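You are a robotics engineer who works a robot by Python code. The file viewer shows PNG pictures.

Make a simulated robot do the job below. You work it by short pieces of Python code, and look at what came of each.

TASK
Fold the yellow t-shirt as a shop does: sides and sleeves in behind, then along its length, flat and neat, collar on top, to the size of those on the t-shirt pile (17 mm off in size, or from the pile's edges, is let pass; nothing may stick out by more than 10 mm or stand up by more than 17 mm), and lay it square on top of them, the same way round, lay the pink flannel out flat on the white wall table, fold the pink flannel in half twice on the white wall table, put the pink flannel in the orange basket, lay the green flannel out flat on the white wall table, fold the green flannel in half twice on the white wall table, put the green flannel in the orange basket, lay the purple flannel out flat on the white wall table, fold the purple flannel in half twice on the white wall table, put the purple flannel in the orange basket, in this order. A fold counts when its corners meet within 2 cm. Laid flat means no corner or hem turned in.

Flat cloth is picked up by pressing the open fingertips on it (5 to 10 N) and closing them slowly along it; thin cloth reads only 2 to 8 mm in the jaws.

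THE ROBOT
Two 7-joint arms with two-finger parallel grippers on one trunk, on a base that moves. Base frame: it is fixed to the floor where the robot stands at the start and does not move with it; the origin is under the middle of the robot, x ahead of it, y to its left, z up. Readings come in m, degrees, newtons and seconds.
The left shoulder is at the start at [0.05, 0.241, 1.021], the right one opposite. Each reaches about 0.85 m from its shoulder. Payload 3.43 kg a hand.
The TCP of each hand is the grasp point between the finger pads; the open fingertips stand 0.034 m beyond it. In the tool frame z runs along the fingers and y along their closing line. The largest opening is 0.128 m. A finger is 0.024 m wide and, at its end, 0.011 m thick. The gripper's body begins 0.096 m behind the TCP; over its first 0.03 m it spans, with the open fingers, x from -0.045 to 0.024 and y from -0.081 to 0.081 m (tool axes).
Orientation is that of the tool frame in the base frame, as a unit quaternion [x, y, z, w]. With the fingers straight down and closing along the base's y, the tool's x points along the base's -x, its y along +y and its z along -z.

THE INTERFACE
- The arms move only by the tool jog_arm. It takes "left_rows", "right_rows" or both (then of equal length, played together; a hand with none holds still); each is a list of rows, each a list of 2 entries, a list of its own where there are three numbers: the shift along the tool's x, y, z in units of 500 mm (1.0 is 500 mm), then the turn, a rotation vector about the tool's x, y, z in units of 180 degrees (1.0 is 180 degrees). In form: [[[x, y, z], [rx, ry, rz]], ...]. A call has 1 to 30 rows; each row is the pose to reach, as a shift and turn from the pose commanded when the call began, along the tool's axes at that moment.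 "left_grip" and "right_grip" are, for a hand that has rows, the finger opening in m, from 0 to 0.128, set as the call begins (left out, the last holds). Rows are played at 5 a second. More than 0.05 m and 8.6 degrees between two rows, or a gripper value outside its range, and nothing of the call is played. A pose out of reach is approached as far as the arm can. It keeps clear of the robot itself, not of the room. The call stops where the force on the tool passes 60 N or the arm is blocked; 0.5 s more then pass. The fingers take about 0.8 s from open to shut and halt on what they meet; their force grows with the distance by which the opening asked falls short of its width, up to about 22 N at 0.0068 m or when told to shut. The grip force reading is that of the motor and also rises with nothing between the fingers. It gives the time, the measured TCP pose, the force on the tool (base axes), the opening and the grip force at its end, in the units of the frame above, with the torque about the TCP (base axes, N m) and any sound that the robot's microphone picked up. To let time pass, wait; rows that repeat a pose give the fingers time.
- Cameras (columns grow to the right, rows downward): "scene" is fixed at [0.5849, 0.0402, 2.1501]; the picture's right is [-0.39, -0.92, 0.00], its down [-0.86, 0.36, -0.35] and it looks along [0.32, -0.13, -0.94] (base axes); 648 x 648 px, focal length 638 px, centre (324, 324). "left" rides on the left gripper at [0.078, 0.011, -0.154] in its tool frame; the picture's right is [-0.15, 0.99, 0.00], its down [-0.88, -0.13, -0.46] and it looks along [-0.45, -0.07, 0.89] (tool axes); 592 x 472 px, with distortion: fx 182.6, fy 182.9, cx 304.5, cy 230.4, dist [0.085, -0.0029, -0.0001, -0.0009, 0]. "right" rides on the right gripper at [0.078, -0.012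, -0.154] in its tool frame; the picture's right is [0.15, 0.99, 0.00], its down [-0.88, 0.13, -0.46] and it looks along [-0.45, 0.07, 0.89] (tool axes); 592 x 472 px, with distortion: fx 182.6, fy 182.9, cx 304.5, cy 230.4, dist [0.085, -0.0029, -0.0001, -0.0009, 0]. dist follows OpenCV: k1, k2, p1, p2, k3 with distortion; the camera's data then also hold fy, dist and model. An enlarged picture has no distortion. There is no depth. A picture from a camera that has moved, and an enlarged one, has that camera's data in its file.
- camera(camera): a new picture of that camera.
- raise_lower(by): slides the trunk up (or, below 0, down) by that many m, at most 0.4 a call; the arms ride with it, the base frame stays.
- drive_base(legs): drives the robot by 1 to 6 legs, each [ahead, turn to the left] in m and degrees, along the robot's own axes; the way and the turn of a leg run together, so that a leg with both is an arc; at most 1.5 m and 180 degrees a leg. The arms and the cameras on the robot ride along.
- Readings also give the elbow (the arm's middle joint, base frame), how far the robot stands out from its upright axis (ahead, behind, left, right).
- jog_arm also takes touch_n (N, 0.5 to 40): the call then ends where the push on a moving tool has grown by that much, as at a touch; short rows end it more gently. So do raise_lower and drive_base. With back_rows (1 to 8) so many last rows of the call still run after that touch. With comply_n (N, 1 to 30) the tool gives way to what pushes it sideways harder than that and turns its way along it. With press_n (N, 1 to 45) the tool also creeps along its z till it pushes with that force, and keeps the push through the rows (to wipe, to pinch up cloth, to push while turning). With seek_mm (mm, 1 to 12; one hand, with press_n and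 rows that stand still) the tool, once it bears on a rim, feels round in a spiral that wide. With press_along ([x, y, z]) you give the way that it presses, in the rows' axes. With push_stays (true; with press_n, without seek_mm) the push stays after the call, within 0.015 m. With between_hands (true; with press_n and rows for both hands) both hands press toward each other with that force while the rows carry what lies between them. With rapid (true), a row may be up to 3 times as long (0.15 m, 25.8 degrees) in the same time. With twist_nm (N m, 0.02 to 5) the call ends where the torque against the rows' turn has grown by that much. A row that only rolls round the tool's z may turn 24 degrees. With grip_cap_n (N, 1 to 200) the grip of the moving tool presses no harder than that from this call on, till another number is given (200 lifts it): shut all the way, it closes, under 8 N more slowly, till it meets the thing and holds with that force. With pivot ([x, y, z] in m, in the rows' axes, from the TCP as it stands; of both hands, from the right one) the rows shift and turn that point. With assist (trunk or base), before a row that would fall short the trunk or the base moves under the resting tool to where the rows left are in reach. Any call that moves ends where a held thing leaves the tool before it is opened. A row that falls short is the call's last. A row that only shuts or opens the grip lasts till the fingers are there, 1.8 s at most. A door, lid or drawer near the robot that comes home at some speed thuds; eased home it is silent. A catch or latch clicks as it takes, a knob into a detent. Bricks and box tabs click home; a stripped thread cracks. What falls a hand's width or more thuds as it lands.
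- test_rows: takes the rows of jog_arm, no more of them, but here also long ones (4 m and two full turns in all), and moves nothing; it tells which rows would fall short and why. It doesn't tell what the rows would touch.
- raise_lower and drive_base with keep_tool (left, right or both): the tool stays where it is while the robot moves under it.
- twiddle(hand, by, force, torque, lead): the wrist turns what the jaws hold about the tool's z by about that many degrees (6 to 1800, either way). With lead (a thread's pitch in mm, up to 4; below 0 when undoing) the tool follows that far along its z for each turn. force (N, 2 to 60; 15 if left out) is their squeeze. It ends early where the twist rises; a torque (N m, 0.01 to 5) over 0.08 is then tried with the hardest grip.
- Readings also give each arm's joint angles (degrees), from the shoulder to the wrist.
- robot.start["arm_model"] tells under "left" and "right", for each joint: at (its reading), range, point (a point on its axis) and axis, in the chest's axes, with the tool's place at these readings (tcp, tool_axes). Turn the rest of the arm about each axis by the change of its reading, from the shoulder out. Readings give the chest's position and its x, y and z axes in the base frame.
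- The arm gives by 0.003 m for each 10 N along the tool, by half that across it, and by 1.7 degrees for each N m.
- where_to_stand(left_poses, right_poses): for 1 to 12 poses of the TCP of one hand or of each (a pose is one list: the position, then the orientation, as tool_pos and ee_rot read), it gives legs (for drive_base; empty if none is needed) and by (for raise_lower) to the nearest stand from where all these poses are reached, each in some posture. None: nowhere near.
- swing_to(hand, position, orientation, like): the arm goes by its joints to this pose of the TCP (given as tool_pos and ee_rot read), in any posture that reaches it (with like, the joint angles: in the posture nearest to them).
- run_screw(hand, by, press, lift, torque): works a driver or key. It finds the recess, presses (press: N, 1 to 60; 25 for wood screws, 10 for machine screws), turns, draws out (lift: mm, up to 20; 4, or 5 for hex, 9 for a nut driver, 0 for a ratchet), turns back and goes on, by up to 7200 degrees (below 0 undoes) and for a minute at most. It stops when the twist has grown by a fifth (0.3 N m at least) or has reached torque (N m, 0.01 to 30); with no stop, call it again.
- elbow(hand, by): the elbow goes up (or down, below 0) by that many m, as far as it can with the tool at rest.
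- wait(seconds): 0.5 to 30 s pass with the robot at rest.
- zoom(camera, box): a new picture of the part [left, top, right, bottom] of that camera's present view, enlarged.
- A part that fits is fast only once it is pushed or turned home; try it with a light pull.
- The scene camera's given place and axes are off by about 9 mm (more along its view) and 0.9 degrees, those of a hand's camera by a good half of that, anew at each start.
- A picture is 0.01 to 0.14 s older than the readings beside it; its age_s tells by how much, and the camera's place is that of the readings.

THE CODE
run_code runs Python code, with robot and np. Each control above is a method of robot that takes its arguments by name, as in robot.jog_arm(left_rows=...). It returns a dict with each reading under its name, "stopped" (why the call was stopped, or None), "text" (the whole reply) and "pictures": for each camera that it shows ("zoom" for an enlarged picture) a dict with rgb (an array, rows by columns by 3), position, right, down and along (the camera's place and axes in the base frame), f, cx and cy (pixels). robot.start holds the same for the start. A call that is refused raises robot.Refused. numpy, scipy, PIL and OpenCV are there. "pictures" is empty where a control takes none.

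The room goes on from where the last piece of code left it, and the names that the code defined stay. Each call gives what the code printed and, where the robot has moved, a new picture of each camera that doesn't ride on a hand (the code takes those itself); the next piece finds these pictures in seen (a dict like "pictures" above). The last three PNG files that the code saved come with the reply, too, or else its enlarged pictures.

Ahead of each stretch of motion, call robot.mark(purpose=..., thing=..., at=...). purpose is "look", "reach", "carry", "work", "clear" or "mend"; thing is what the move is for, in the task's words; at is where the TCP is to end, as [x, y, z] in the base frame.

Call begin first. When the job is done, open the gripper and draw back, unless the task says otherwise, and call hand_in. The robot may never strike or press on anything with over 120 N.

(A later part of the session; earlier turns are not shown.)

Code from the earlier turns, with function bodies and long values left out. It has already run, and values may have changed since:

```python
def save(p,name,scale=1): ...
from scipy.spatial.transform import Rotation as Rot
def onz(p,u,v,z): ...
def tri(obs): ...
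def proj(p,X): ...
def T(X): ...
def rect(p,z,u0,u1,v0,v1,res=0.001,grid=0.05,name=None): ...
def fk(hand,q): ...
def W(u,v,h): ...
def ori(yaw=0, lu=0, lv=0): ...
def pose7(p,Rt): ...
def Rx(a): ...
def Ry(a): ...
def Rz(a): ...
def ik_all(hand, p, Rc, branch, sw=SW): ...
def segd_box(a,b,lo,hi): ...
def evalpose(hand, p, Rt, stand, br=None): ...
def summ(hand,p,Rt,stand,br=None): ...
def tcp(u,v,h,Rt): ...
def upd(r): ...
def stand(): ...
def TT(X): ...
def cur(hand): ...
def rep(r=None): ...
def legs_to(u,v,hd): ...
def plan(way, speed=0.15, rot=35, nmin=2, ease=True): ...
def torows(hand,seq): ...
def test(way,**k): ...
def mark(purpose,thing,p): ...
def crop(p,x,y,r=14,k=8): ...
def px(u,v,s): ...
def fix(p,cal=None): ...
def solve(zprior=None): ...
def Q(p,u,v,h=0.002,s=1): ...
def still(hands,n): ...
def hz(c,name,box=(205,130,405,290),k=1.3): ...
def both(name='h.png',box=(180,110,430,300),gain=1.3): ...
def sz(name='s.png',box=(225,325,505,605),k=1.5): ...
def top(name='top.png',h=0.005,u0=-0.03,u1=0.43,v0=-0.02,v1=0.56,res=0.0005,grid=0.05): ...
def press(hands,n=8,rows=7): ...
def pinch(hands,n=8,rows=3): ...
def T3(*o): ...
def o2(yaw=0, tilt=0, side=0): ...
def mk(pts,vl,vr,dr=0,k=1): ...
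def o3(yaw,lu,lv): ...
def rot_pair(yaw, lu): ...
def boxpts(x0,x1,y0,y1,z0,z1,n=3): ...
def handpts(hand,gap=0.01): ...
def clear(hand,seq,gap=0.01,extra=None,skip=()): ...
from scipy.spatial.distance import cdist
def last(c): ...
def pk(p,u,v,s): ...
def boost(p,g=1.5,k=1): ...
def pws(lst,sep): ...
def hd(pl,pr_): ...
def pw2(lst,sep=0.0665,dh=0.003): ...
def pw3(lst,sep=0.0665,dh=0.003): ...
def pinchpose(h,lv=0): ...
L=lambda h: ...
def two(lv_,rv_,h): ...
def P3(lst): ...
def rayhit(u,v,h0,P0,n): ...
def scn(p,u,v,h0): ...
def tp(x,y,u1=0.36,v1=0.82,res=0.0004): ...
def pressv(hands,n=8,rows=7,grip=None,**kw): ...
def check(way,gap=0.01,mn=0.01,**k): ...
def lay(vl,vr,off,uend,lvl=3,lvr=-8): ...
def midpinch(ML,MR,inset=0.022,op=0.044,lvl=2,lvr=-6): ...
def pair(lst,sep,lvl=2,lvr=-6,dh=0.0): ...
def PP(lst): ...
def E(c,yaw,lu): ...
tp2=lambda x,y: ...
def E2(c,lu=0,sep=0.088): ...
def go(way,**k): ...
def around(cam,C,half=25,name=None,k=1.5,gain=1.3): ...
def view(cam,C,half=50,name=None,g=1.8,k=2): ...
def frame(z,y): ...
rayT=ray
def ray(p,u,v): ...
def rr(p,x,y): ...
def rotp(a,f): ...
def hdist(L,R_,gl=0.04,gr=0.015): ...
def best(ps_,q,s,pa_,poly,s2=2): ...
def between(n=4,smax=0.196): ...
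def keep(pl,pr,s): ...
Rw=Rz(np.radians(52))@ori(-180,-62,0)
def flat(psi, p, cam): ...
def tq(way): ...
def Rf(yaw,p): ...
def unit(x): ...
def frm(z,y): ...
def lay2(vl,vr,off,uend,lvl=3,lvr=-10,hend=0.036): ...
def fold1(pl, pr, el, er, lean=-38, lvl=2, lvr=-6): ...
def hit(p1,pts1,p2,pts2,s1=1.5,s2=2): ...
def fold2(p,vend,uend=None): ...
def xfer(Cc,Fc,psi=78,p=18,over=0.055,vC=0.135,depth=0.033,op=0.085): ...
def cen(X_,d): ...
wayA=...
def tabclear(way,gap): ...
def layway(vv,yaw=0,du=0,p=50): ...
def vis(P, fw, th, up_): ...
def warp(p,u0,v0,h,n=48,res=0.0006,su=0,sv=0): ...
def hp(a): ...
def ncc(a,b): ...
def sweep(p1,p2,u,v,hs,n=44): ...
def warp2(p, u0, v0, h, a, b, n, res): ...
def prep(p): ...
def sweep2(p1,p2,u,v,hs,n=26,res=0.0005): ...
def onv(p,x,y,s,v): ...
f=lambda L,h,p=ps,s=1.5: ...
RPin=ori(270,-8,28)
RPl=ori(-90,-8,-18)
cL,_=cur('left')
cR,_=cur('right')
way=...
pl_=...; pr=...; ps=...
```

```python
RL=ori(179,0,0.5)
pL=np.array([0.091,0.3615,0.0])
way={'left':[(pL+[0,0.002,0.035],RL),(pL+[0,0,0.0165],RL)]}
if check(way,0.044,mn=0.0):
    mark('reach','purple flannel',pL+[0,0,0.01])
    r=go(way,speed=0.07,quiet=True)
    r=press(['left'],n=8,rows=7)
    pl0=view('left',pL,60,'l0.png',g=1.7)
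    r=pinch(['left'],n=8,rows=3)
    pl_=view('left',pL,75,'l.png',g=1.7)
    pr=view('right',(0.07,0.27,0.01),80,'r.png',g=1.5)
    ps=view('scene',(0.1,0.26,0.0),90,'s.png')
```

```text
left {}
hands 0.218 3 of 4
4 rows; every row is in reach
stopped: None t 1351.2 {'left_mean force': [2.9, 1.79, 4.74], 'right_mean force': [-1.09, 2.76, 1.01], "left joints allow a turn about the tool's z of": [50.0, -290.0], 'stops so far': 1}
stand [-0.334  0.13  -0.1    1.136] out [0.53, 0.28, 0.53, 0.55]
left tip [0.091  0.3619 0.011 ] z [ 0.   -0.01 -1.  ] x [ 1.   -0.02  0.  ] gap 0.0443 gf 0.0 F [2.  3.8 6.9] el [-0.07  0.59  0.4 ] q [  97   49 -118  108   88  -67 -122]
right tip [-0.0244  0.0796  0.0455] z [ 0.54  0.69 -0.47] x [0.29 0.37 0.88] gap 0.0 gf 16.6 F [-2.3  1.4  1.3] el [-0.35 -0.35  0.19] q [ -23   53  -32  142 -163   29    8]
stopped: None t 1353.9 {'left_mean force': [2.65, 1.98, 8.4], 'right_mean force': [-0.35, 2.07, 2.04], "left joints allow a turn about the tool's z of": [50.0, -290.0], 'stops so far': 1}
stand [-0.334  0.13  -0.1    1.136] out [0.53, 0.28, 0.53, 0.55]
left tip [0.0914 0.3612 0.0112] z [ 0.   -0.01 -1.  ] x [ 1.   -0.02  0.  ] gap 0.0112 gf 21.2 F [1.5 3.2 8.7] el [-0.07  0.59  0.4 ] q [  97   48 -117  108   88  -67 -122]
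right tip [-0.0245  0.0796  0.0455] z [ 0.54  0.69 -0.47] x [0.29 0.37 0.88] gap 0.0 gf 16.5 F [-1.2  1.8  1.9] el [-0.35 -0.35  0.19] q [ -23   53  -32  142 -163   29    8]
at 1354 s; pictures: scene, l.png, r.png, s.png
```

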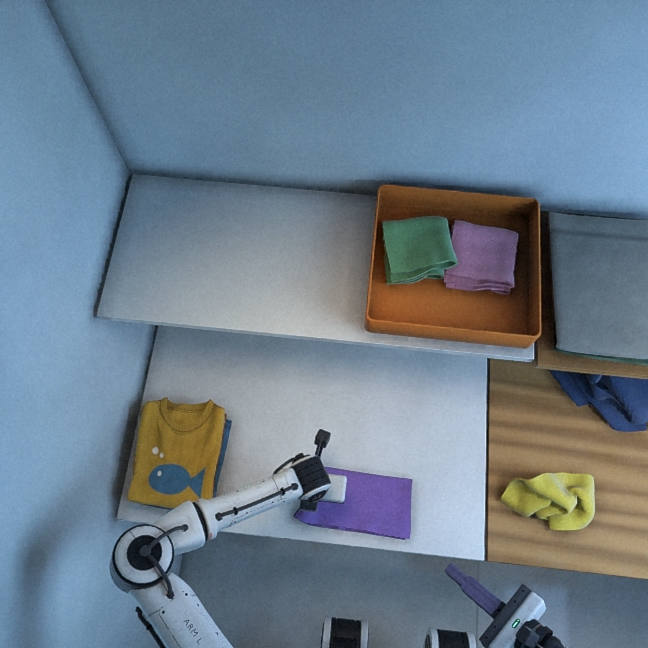

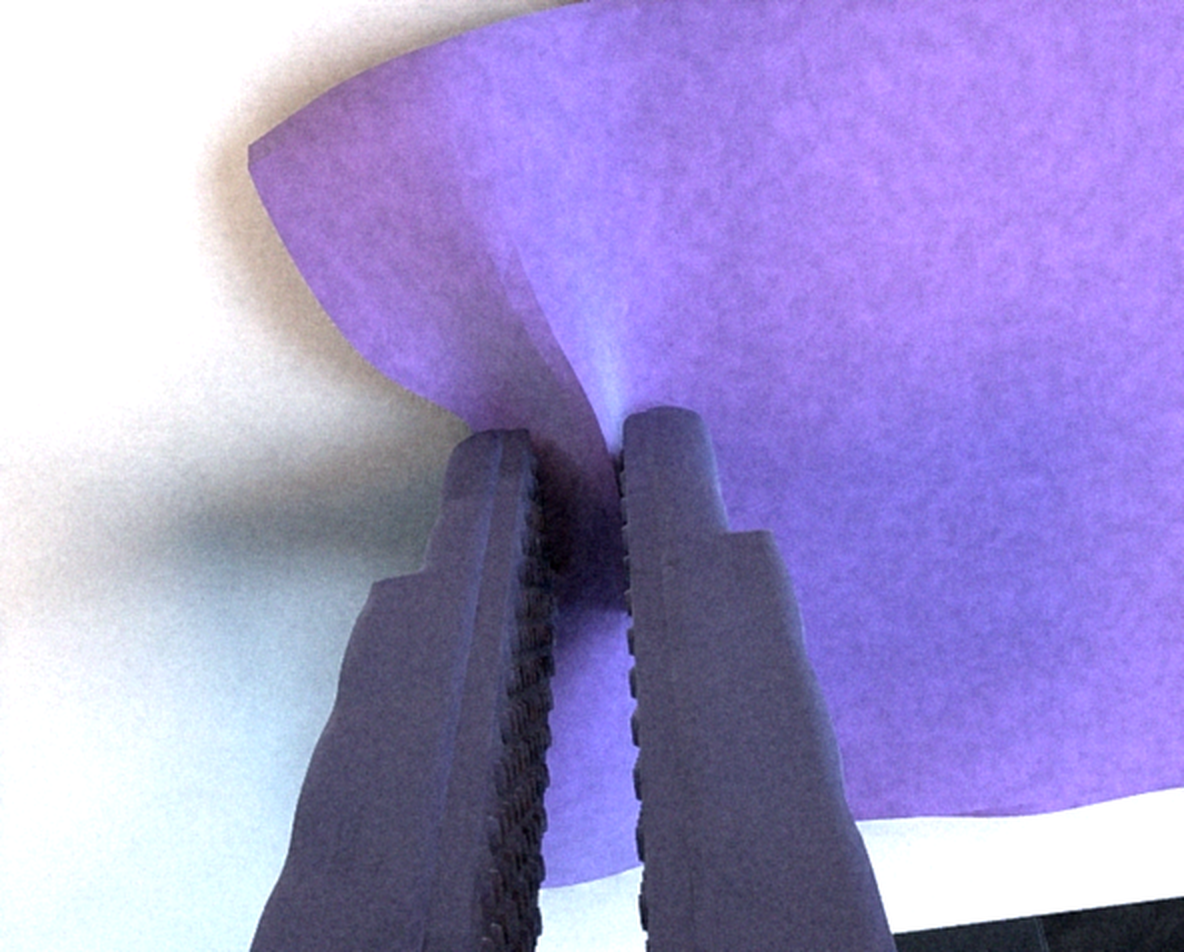

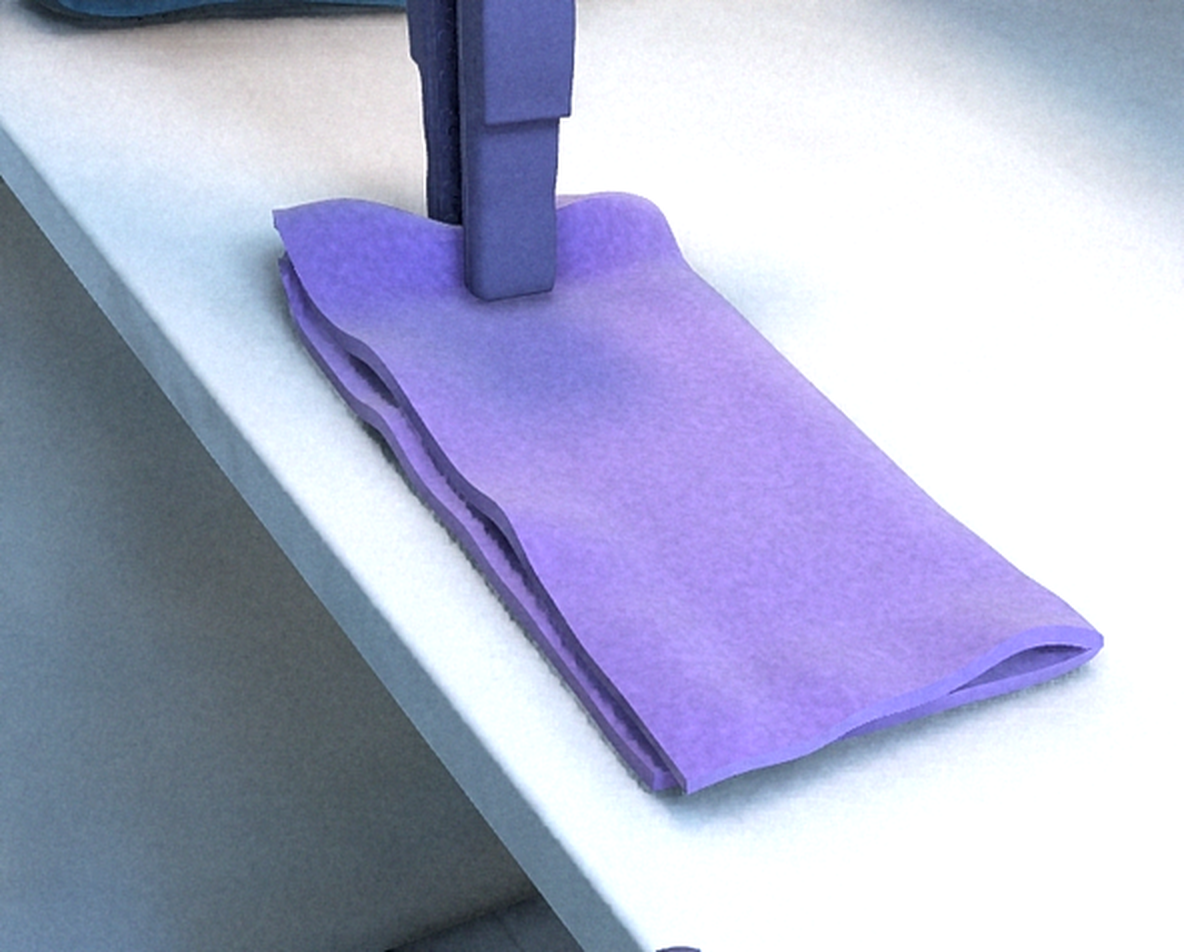

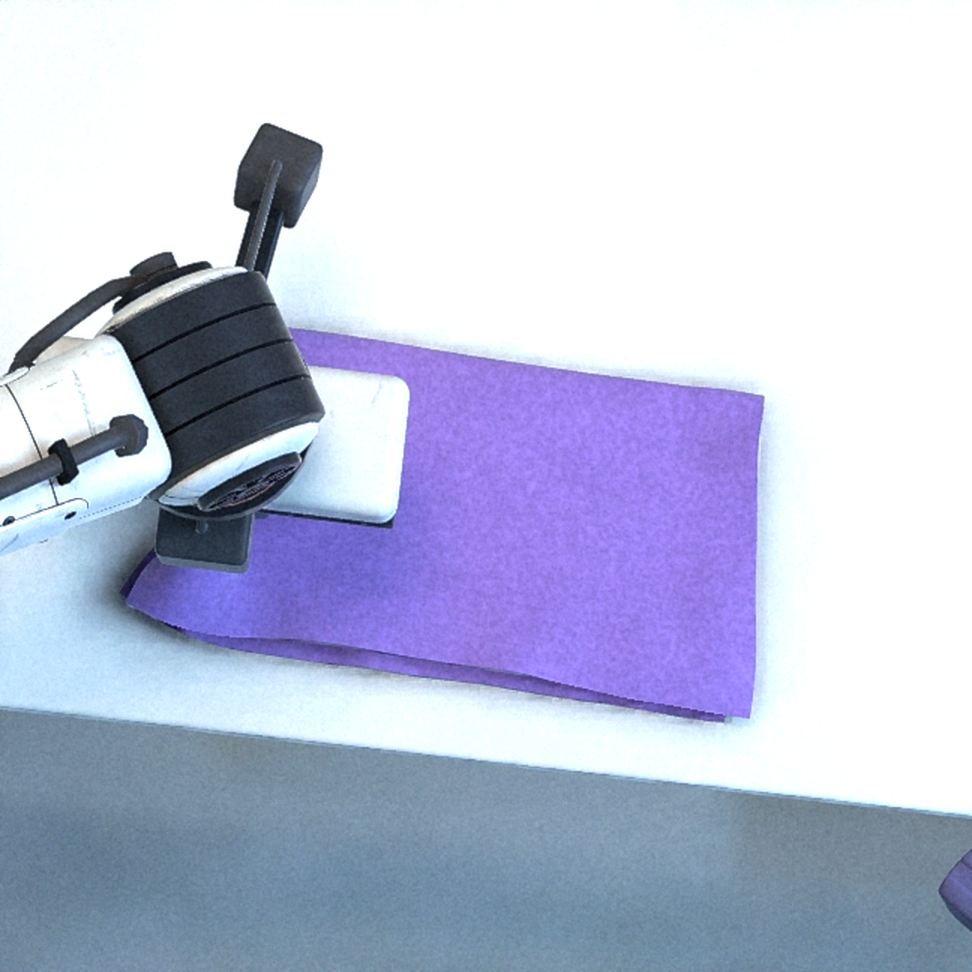

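```python
Rb=Q(ps,724,721,0.009,1.5);Rt=Q(ps,750,718,0.014,1.5);Rfar=Q(ps,764,396,0.011,1.5);print(Rb,Rt,Rfar)
cL=cur('left')[0]
way=fold2(cL,(Rb[1]+Rfar[1])/2+0.051,0.0855)
if check(way,0.011,mn=0.0):
    mark('work','purple flannel',way['left'][-1][0])
    r=go(way,speed=0.09)
    pl_=view('left',(0.085,0.225,0.02),100,'l.png',g=1.6)
    pr=view('right',(0.07,0.22,0.02),75,'r.png',g=1.5)
    ps=view('scene',(0.085,0.22,0.01),60,'s.png')
```

```text
[0.0229 0.165  0.009 ] [0.0247 0.1558 0.014 ] [0.1456 0.1568 0.011 ]
left {}
hands 0.053 10 of 11
11 rows; every row is in reach
stopped: None t 1357.4 {"left joints allow a turn about the tool's z of": [70.0, -260.0], 'stops so far': 1}
stand [-0.334  0.13  -0.1    1.136] out [0.52, 0.28, 0.3, 0.55]
left tip [0.0855 0.2125 0.0309] z [-0.    0.63 -0.77] x [1. 0. 0.] gap 0.0099 gf 18.8 F [1.  3.4 5.9] el [0.02 0.3  0.38] q [  93  -11 -121   72   96 -100 -100]
right tip [-0.0243  0.0797  0.0455] z [ 0.54  0.69 -0.47] x [0.29 0.37 0.88] gap 0.0 gf 16.0 F [-1.3  2.   1.6] el [-0.35 -0.35  0.19] q [ -23   53  -32  142 -163   29    8]
at 1357 s; pictures: scene, l.png, r.png, s.png
```

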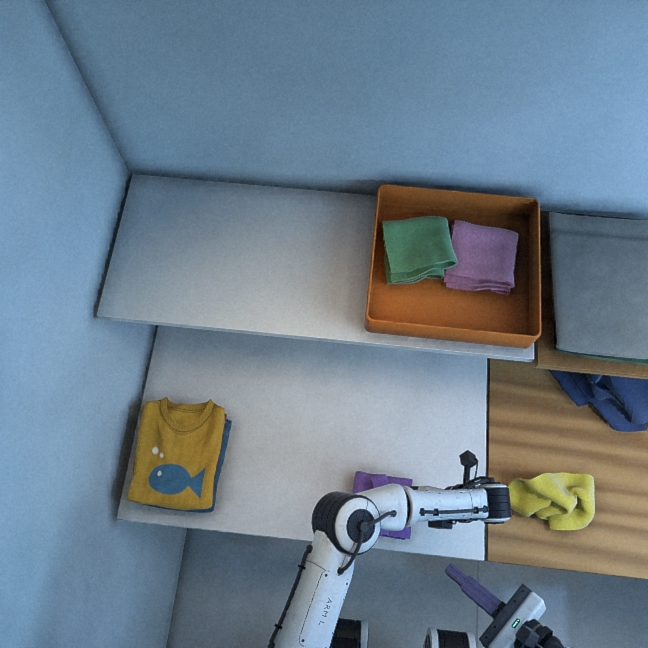

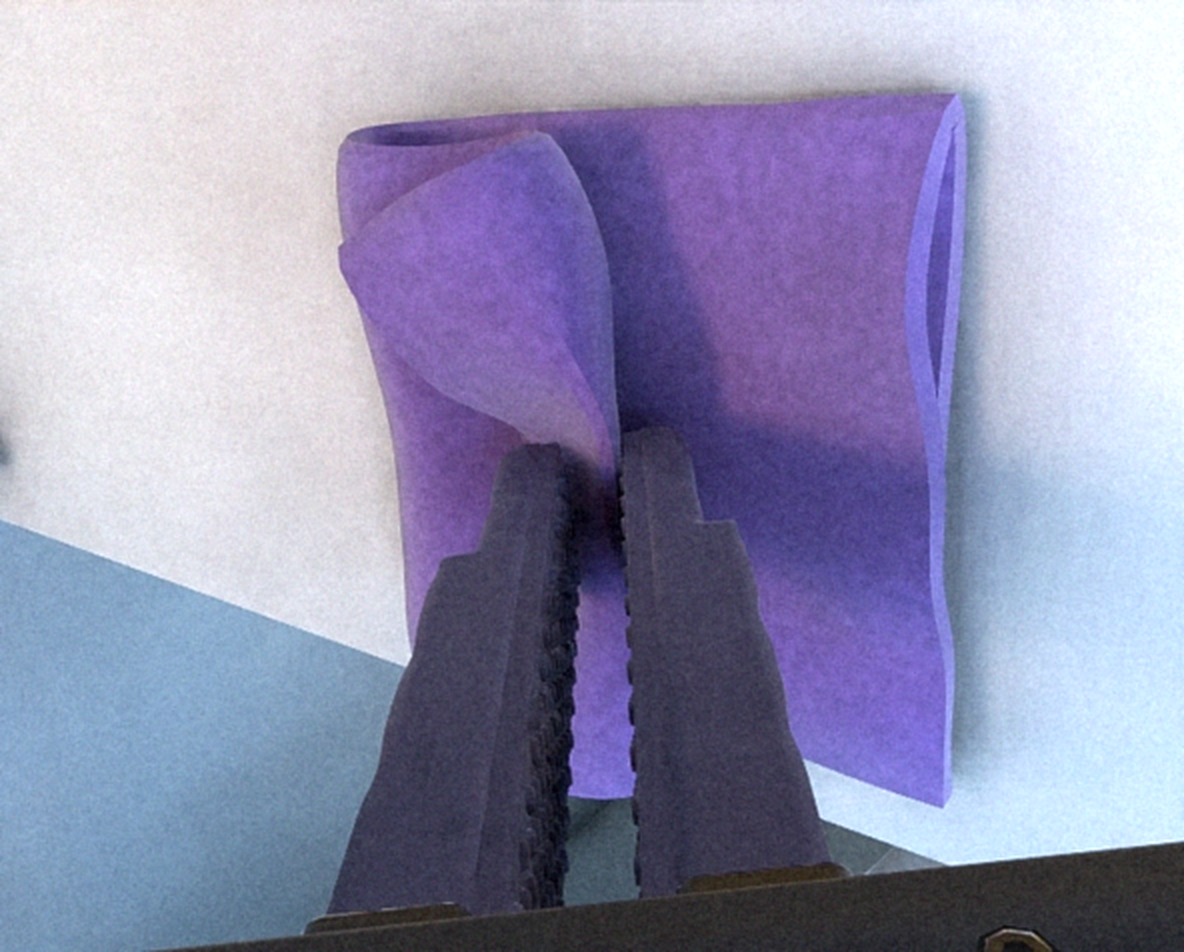

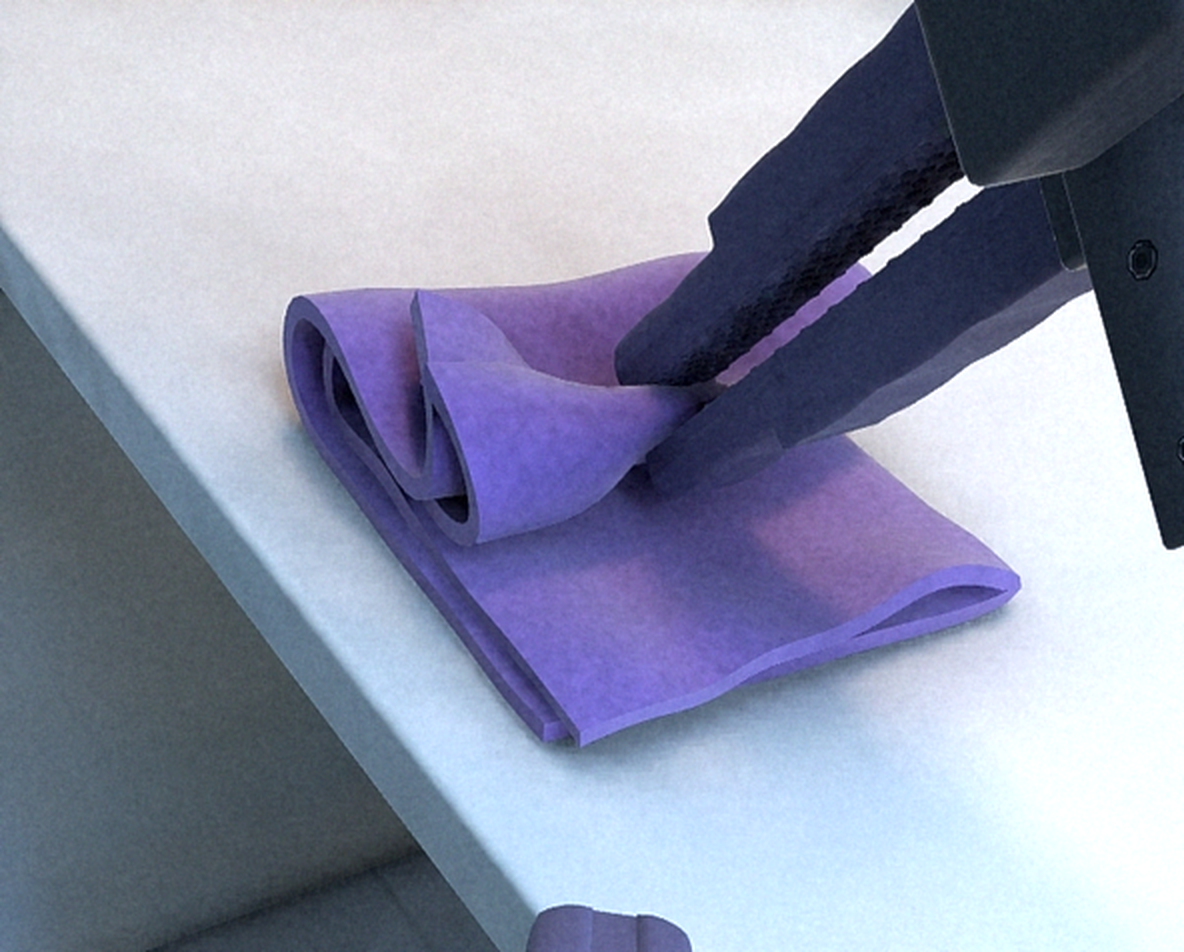

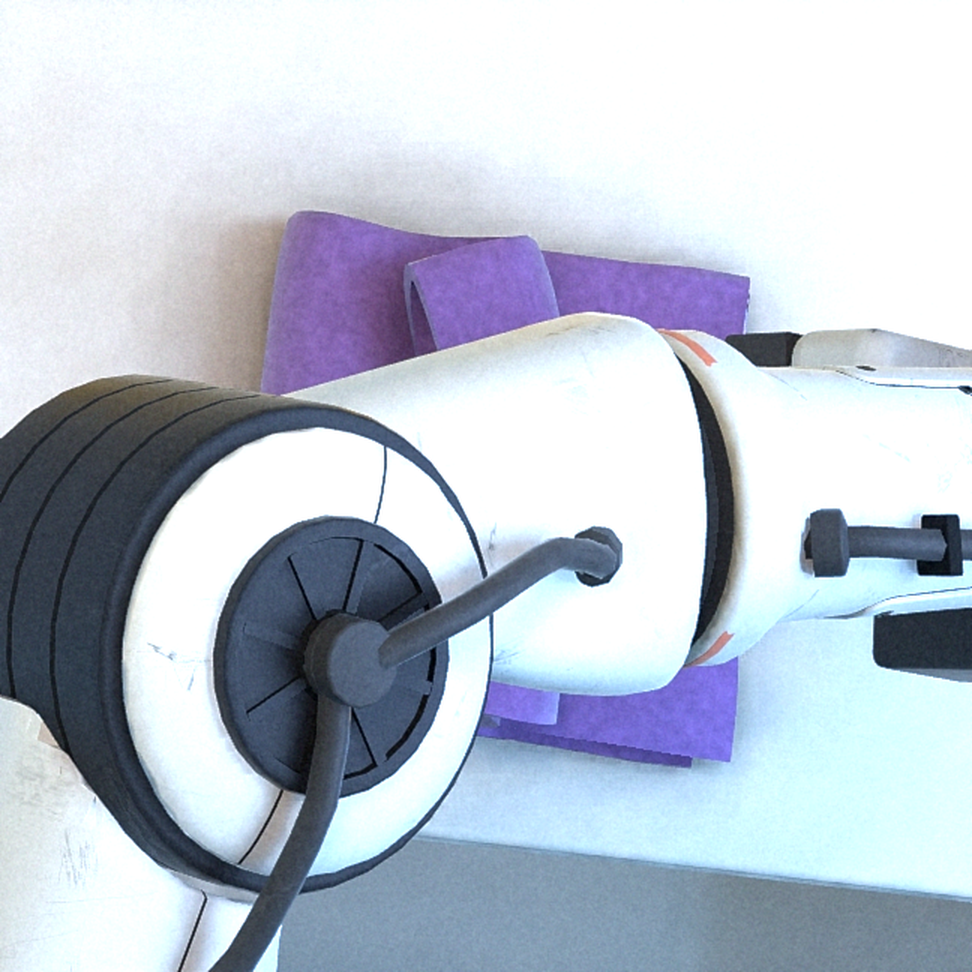

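```python
print('spine far',[np.round(Q(ps,x,y,0.02,1.5),4) for x,y in[(283,240),(270,310),(262,385)]])
print('right end',np.round(Q(ps,691,767,0.009,1.5),4),np.round(Q(ps,731,761,0.014,1.5),4),np.round(Q(ps,749,278,0.011,1.5),4))
def onu(p,x,y,s,u):
    o,d=rayT(p,x,y,s);return np.round(o+d*(u-o[0])/d[0],4)
outer=[(543,735),(470,640),(400,550),(330,460),(297,405),(287,350),(295,303),(325,322),(360,395),(400,460),(422,472),(430,420),(424,350),(416,292)]
inner=[(578,736),(500,630),(430,530),(370,470),(335,415),(325,365),(335,355),(370,440),(420,515),(460,540),(475,520),(460,440),(428,365)]
for nm,L_ in(('outer',outer),('inner',inner)):
    print(nm,[onu(pr,x,y,2,0.028).tolist()[1:] for x,y in L_])
hit(ps,[(556,722)],pr,[(480,480),(478,540),(465,545)])
```

```text
spine far [array([0.1413, 0.2796, 0.02  ]), array([0.1231, 0.2814, 0.02  ]), array([0.104 , 0.2818, 0.02  ])]
right end [0.0227 0.1645 0.009 ] [0.0249 0.1551 0.014 ] [0.1457 0.1569 0.011 ]
outer [[0.1728, -0.0026], [0.2027, -0.0005], [0.2334, 0.0014], [0.2664, 0.0034], [0.2824, 0.0077], [0.2862, 0.0187], [0.2807, 0.032], [0.2665, 0.035], [0.2512, 0.0274], [0.2337, 0.0228], [0.2245, 0.0256], [0.2218, 0.0384], [0.2247, 0.0509], [0.2281, 0.0601]]
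inner [[0.1612, 0.0066], [0.1915, 0.0101], [0.2207, 0.0146], [0.247, 0.0125], [0.2632, 0.0161], [0.2672, 0.0253], [0.2623, 0.0301], [0.2469, 0.0196], [0.2249, 0.0154], [0.2086, 0.02], [0.2033, 0.0279], [0.2103, 0.0409], [0.2231, 0.0488]]
(556, 722) (array([0.028 , 0.202 , 0.0374]), [0.0002, 0.0002])
at 1357 s; pictures: none, as the robot has not moved
```

```python
cL,_=cur('left');RL=ori(180,0,-39)
w0={'left':[(cL+[0,-0.005,0.004],RL)]}
w1={'left':[(cL+[0,-0.004,0.009],RL)]}
w2={'left':[(cL+[0,-0.025,0.018],ori(180,0,-38)),(cL+[0,-0.05,0.032],ori(180,0,-34)),(cL+[0.002,-0.06,0.06],ori(180,0,-26))]}
if check({'left':w0['left']+w1['left']+w2['left']},0.034,mn=0.0):
    r=go(w0,speed=0.03,quiet=True)
    mark('clear','purple flannel',w2['left'][-1][0])
    r=go(w1,speed=0.01,ease=False,grip={'left':0.034},hold=1,quiet=True)
    r=go(w2,speed=0.06)
    pl_=view('left',(0.085,0.215,0.02),90,'l.png',g=1.6)
    pr=view('right',(0.07,0.21,0.02),75,'r.png',g=1.5)
    ps=view('scene',(0.085,0.22,0.01),60,'s.png')
```

```text
left {}
hands 0.047 0 of 6
6 rows; every row is in reach
stopped: None t 1361.6 {"left joints allow a turn about the tool's z of": [70.0, -250.0], 'stops so far': 1}
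stand [-0.334  0.13  -0.1    1.136] out [0.52, 0.28, 0.3, 0.55]
left tip [0.0873 0.1528 0.0913] z [ 0.    0.44 -0.9 ] x [ 1. -0.  0.] gap 0.0338 gf 0.1 F [1.  1.6 4.2] el [0.02 0.31 0.42] q [ 100   -7 -110   77  100  -97 -100]
right tip [-0.0243  0.0796  0.0454] z [ 0.54  0.69 -0.47] x [0.29 0.37 0.88] gap 0.0 gf 16.7 F [-0.6  0.4  1.7] el [-0.35 -0.35  0.19] q [ -23   53  -32  142 -163   29    8]
at 1362 s; pictures: scene, l.png, r.png, s.png
```

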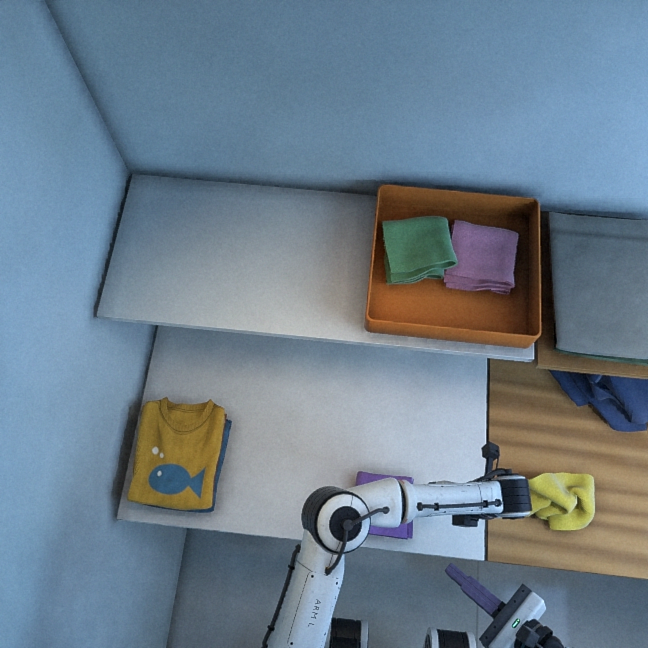

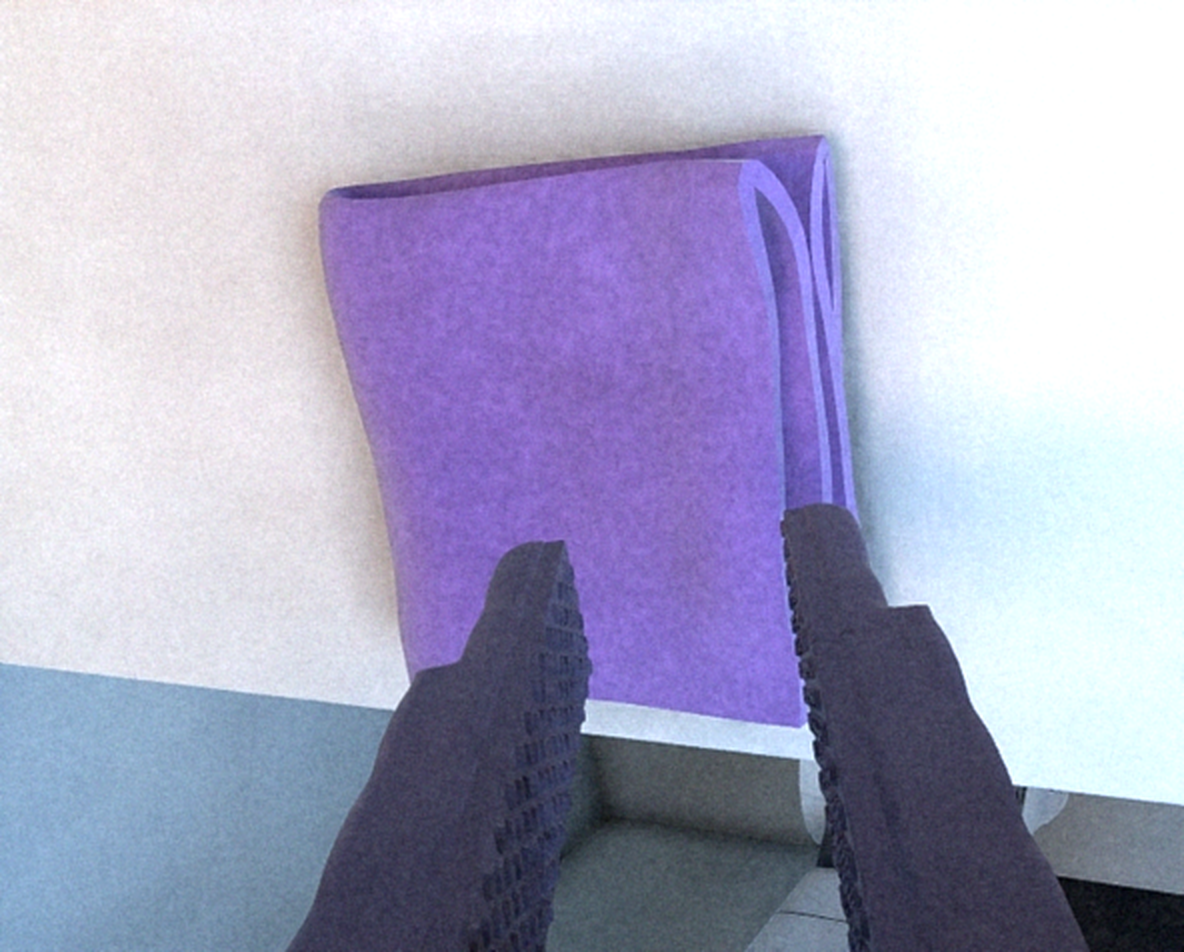

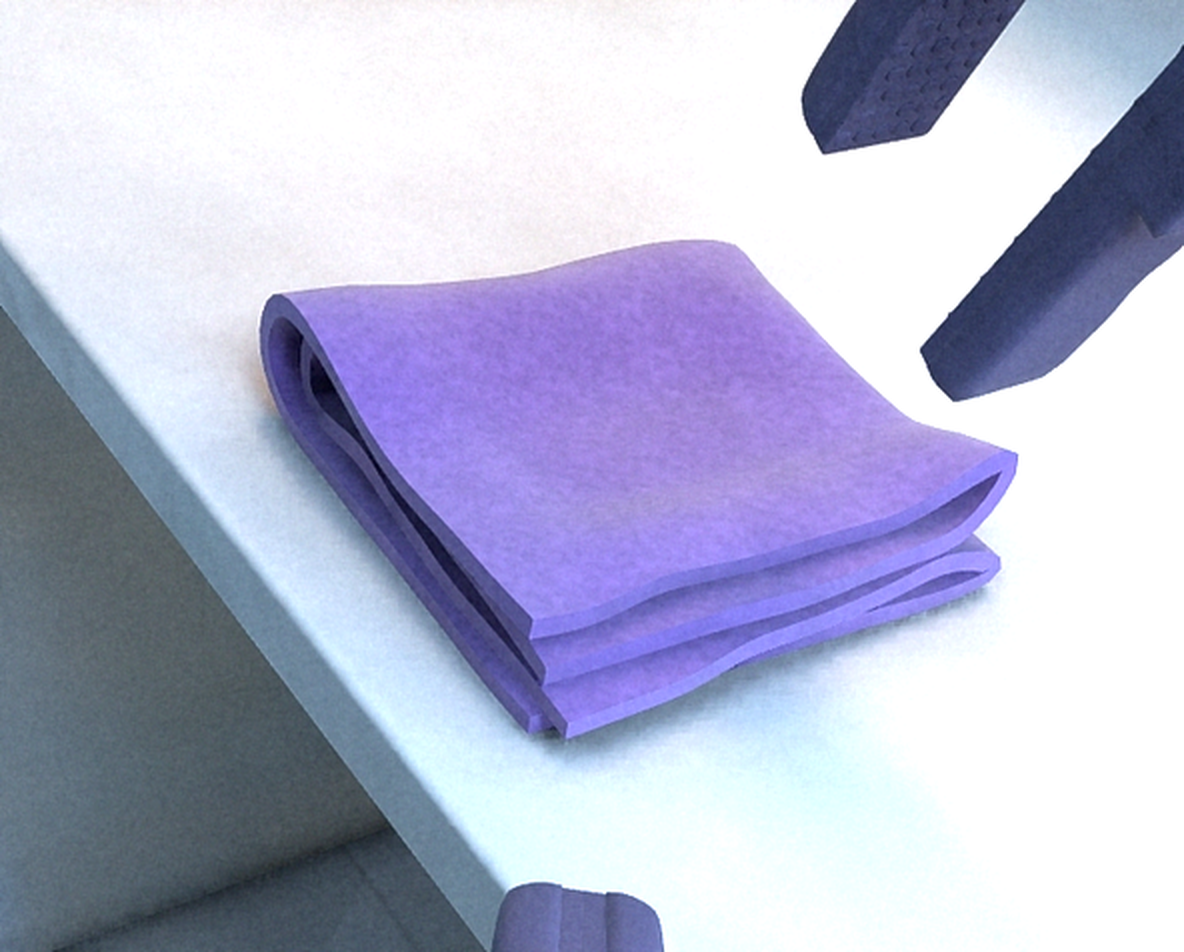

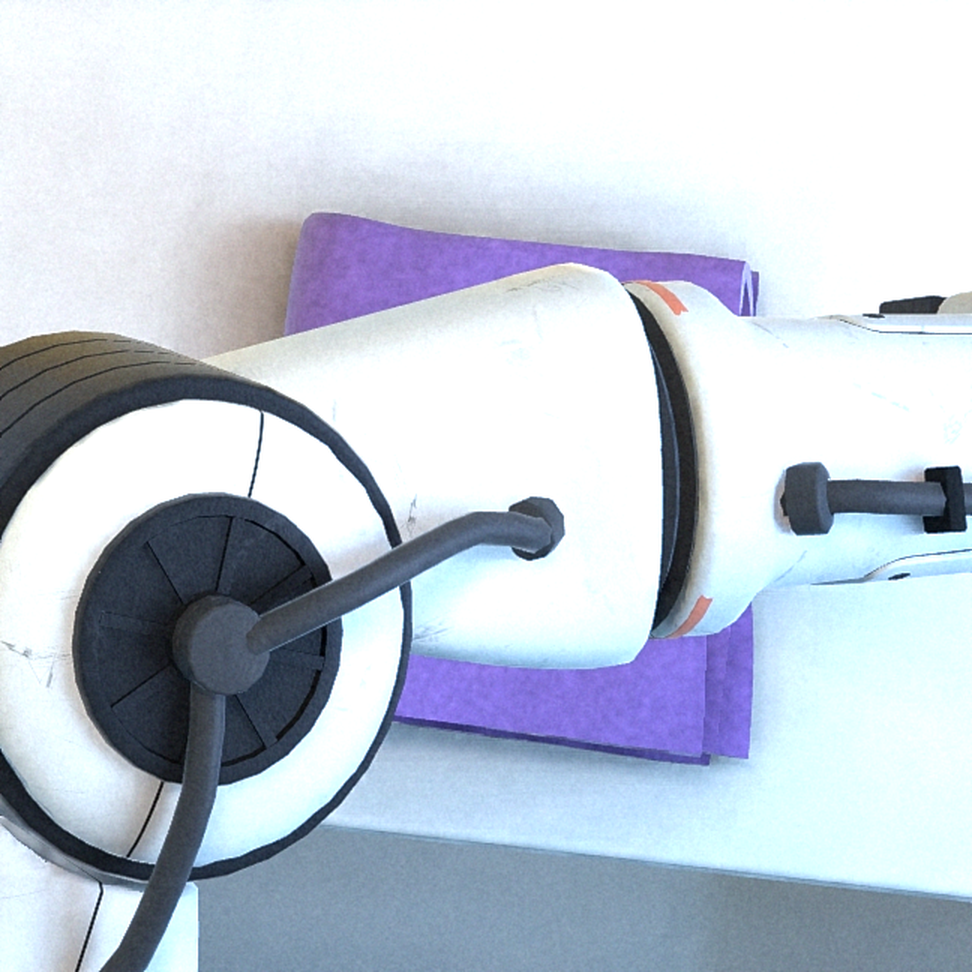

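```python
r=upd(robot.wait(seconds=1.2))
pr=view('right',(0.03,0.16,0.018),25,'r.png',g=1.7)
ps=view('scene',(0.04,0.165,0.015),22,'s.png')
pl_=view('left',(0.04,0.165,0.02),40,'l.png',g=1.7)
```

```text
at 1363 s; pictures: scene, r.png, s.png, l.png
```

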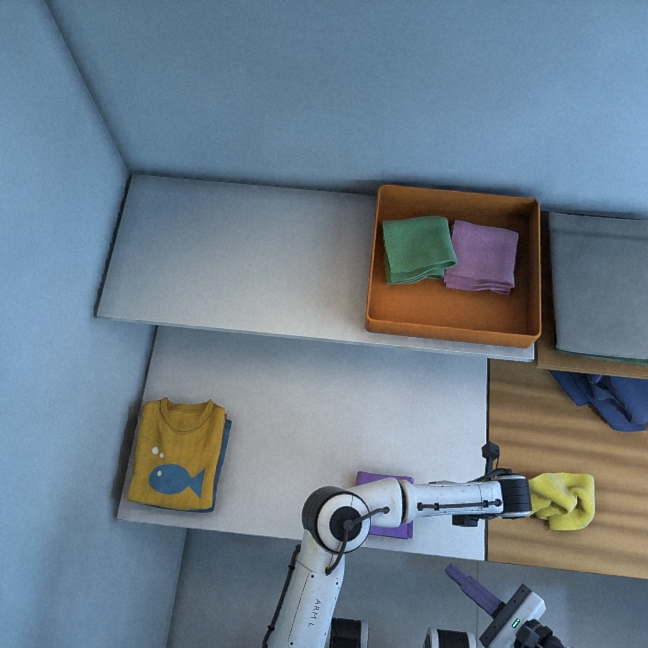

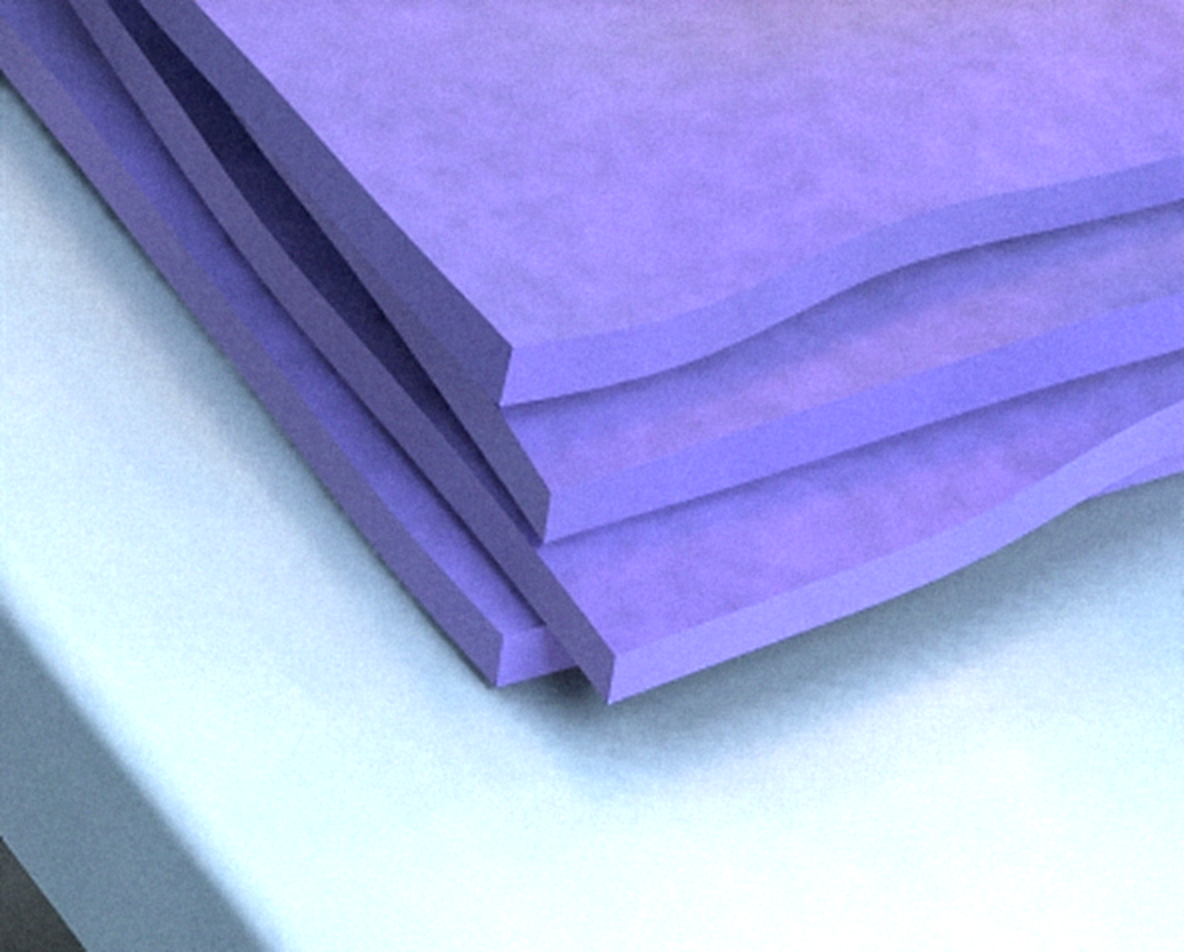

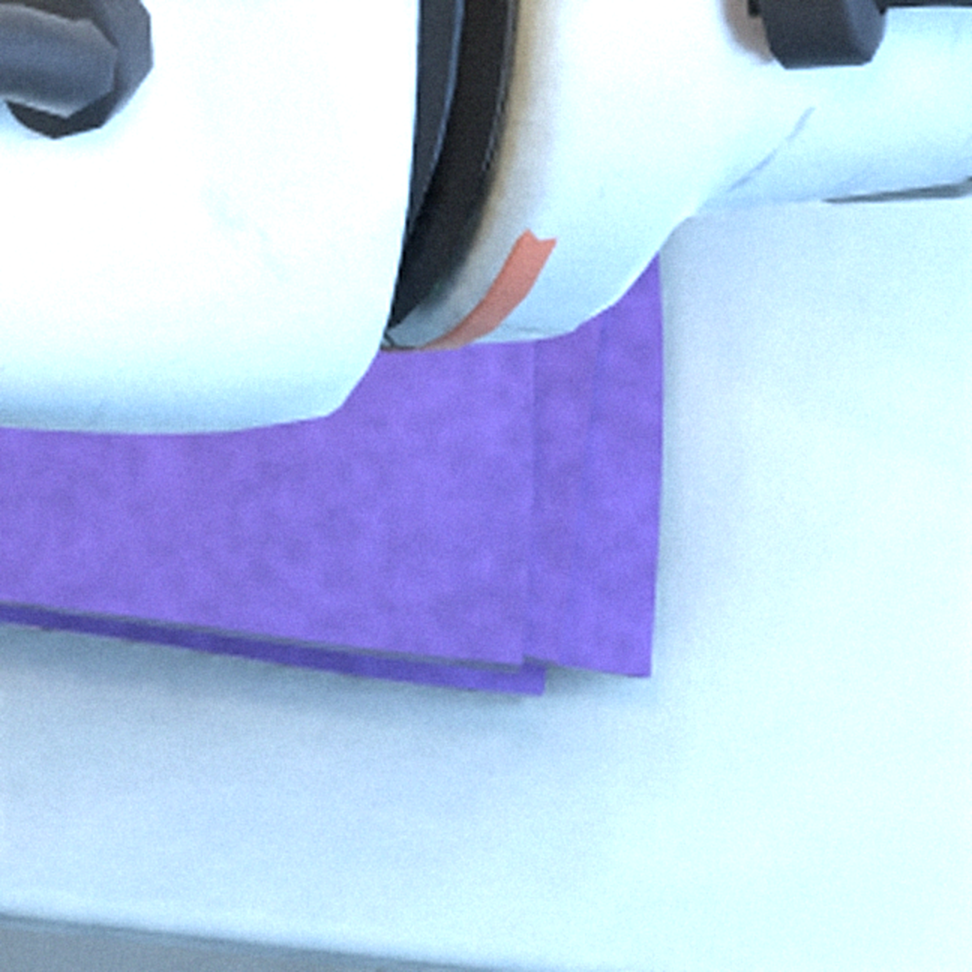

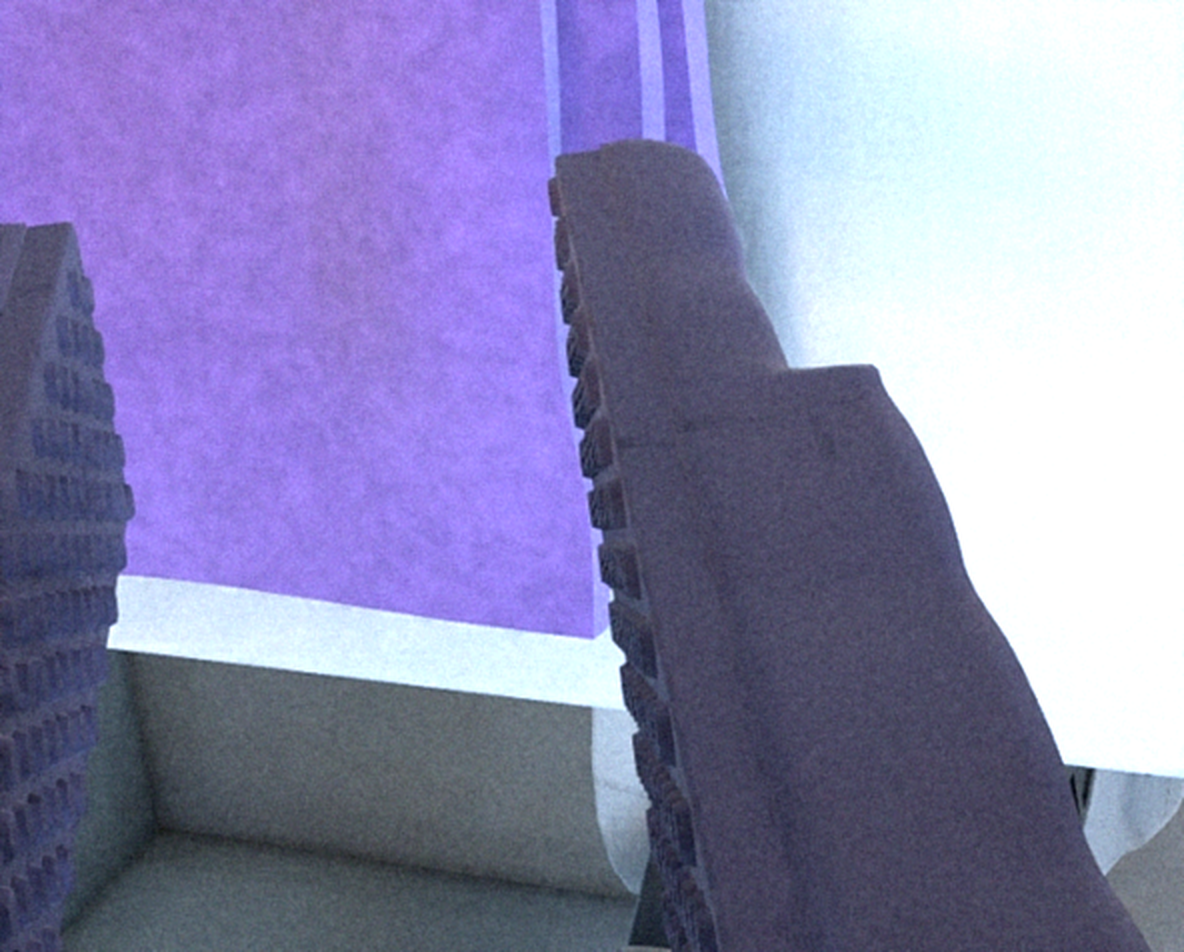

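```python
Cs=[T3(pk(ps,522,666,1.5),pk(pr,512,347,2)),T3(pk(ps,575,668,1.5),pk(pr,550,488,2)),T3(pk(ps,651,676,1.5),pk(pr,615,655,2)),T3(pk(ps,544,694,1.5),pk(pr,502,634,2))]
for c_ in Cs: print(c_)
Pc=np.array([c_[0] for c_ in Cs]);print(np.round(cdist(Pc[:,:2],Pc[:,:2]),4));print(np.round(cdist(Pc,Pc),4))
for h in wayA: print(h,[(np.round(np.array(p,float),3).tolist(),np.round(R_[:,2],2).tolist(),np.round(R_[:,0],2).tolist()) for p,R_ in wayA[h]])
X_=xfer((0.0245,0.159),(0.145,0.156));print(X_)
```

```text
(array([0.0246, 0.1644, 0.0279]), [0.0003, 0.0003])
(array([0.0252, 0.1589, 0.0208]), [0.0006, 0.0006])
(array([0.0258, 0.1509, 0.0133]), [0.0005, 0.0005])
(array([0.0235, 0.1601, 0.0085]), [0.0004, 0.0004])
[[0.     0.0055 0.0136 0.0044]
 [0.0055 0.     0.008  0.0021]
 [0.0136 0.008  0.     0.0095]
 [0.0044 0.0021 0.0095 0.    ]]
[[0.     0.009  0.0199 0.0199]
 [0.009  0.     0.011  0.0125]
 [0.0199 0.011  0.     0.0106]
 [0.0199 0.0125 0.0106 0.    ]]
left [([0.122, 0.22, 0.045], [0.0, 0.0, -1.0], [1.0, 0.07, 0.0]), ([0.122, 0.22, 0.035], [0.0, 0.0, -1.0], [0.99, 0.1, 0.0]), ([0.122, 0.22, 0.026], [0.0, 0.0, -1.0], [0.99, 0.1, 0.0])]
right [([-0.035, 0.08, 0.04], [0.45, 0.78, -0.44], [0.62, 0.08, 0.78]), ([-0.041, 0.1, 0.024], [0.29, 0.89, -0.36], [0.92, -0.16, 0.35]), ([-0.033, 0.1, 0.004], [0.2, 0.93, -0.31], [0.98, -0.21, 0.0])]
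{'Pa': array([0.1121, 0.2228, 0.    ]), 'Pb': array([0.0428, 0.1817, 0.    ]), 'ya': np.float64(178.57384366440553), 'yb': np.float64(168.0), 'Lf': array([-0.0157,  0.1604,  0.004 ]), 'R': array([[ 0.9781, -0.0642,  0.1977],
       [-0.2079, -0.3023,  0.9303],
       [ 0.    , -0.9511, -0.309 ]]), 'up': array([0.0642, 0.3023, 0.9511]), 'e': array([ 0.9781, -0.2079,  0.    ]), 'n': array([0.2079, 0.9781, 0.    ]), 'a': np.float64(0.03312500380300577), 'op': 0.085}
at 1363 s; pictures: none, as the robot has not moved
```

```python
e,n=X_['e'],X_['n'];Pa,Pb=X_['Pa'],X_['Pb']
pre=cen(X_,-0.075*n+[-.004,0,-.04]);print(pre)
wayA={'left':[(Pa+[-0.008,-0.02,0.065],ori(X_['ya'],0,-10)),(Pa+[0,0,0.042],ori(X_['ya'],0,0)),(Pa+[0,0,0.027],ori(X_['ya'],0,0))],'right':[wayA['right'][0],wayA['right'][1],(pre,X_['R'])]}
ok=check(wayA,0.06,mn=-1);tc=tabclear({'right':wayA['right']},0.085);print(tc)
if ok and min(tc.values())>0.008:
    mark('reach','purple flannel',Pa+[0,0,0.021])
    r=go(wayA,speed=0.1,rot=40,grip={'left':0.05,'right':0.085},quiet=True)
    r=press(['left'],n=8,rows=8)
    pr=view('right',(0.05,0.18,0.01),90,'r.png',g=1.5)
    pl_=view('left',(0.085,0.215,0.02),110,'l.png',g=1.6)
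```

```text
[-0.0326  0.0999  0.0044]
left {}
right {'table': (-0.033, 'body', 13)}
hands 0.092 0 of 14
14 rows; every row is in reach
{'fing': np.float64(0.0052), 'body': np.float64(0.0336), 'cam': np.float64(0.0485), 'wrist': np.float64(0.0548)}
at 1363 s; pictures: scene
```

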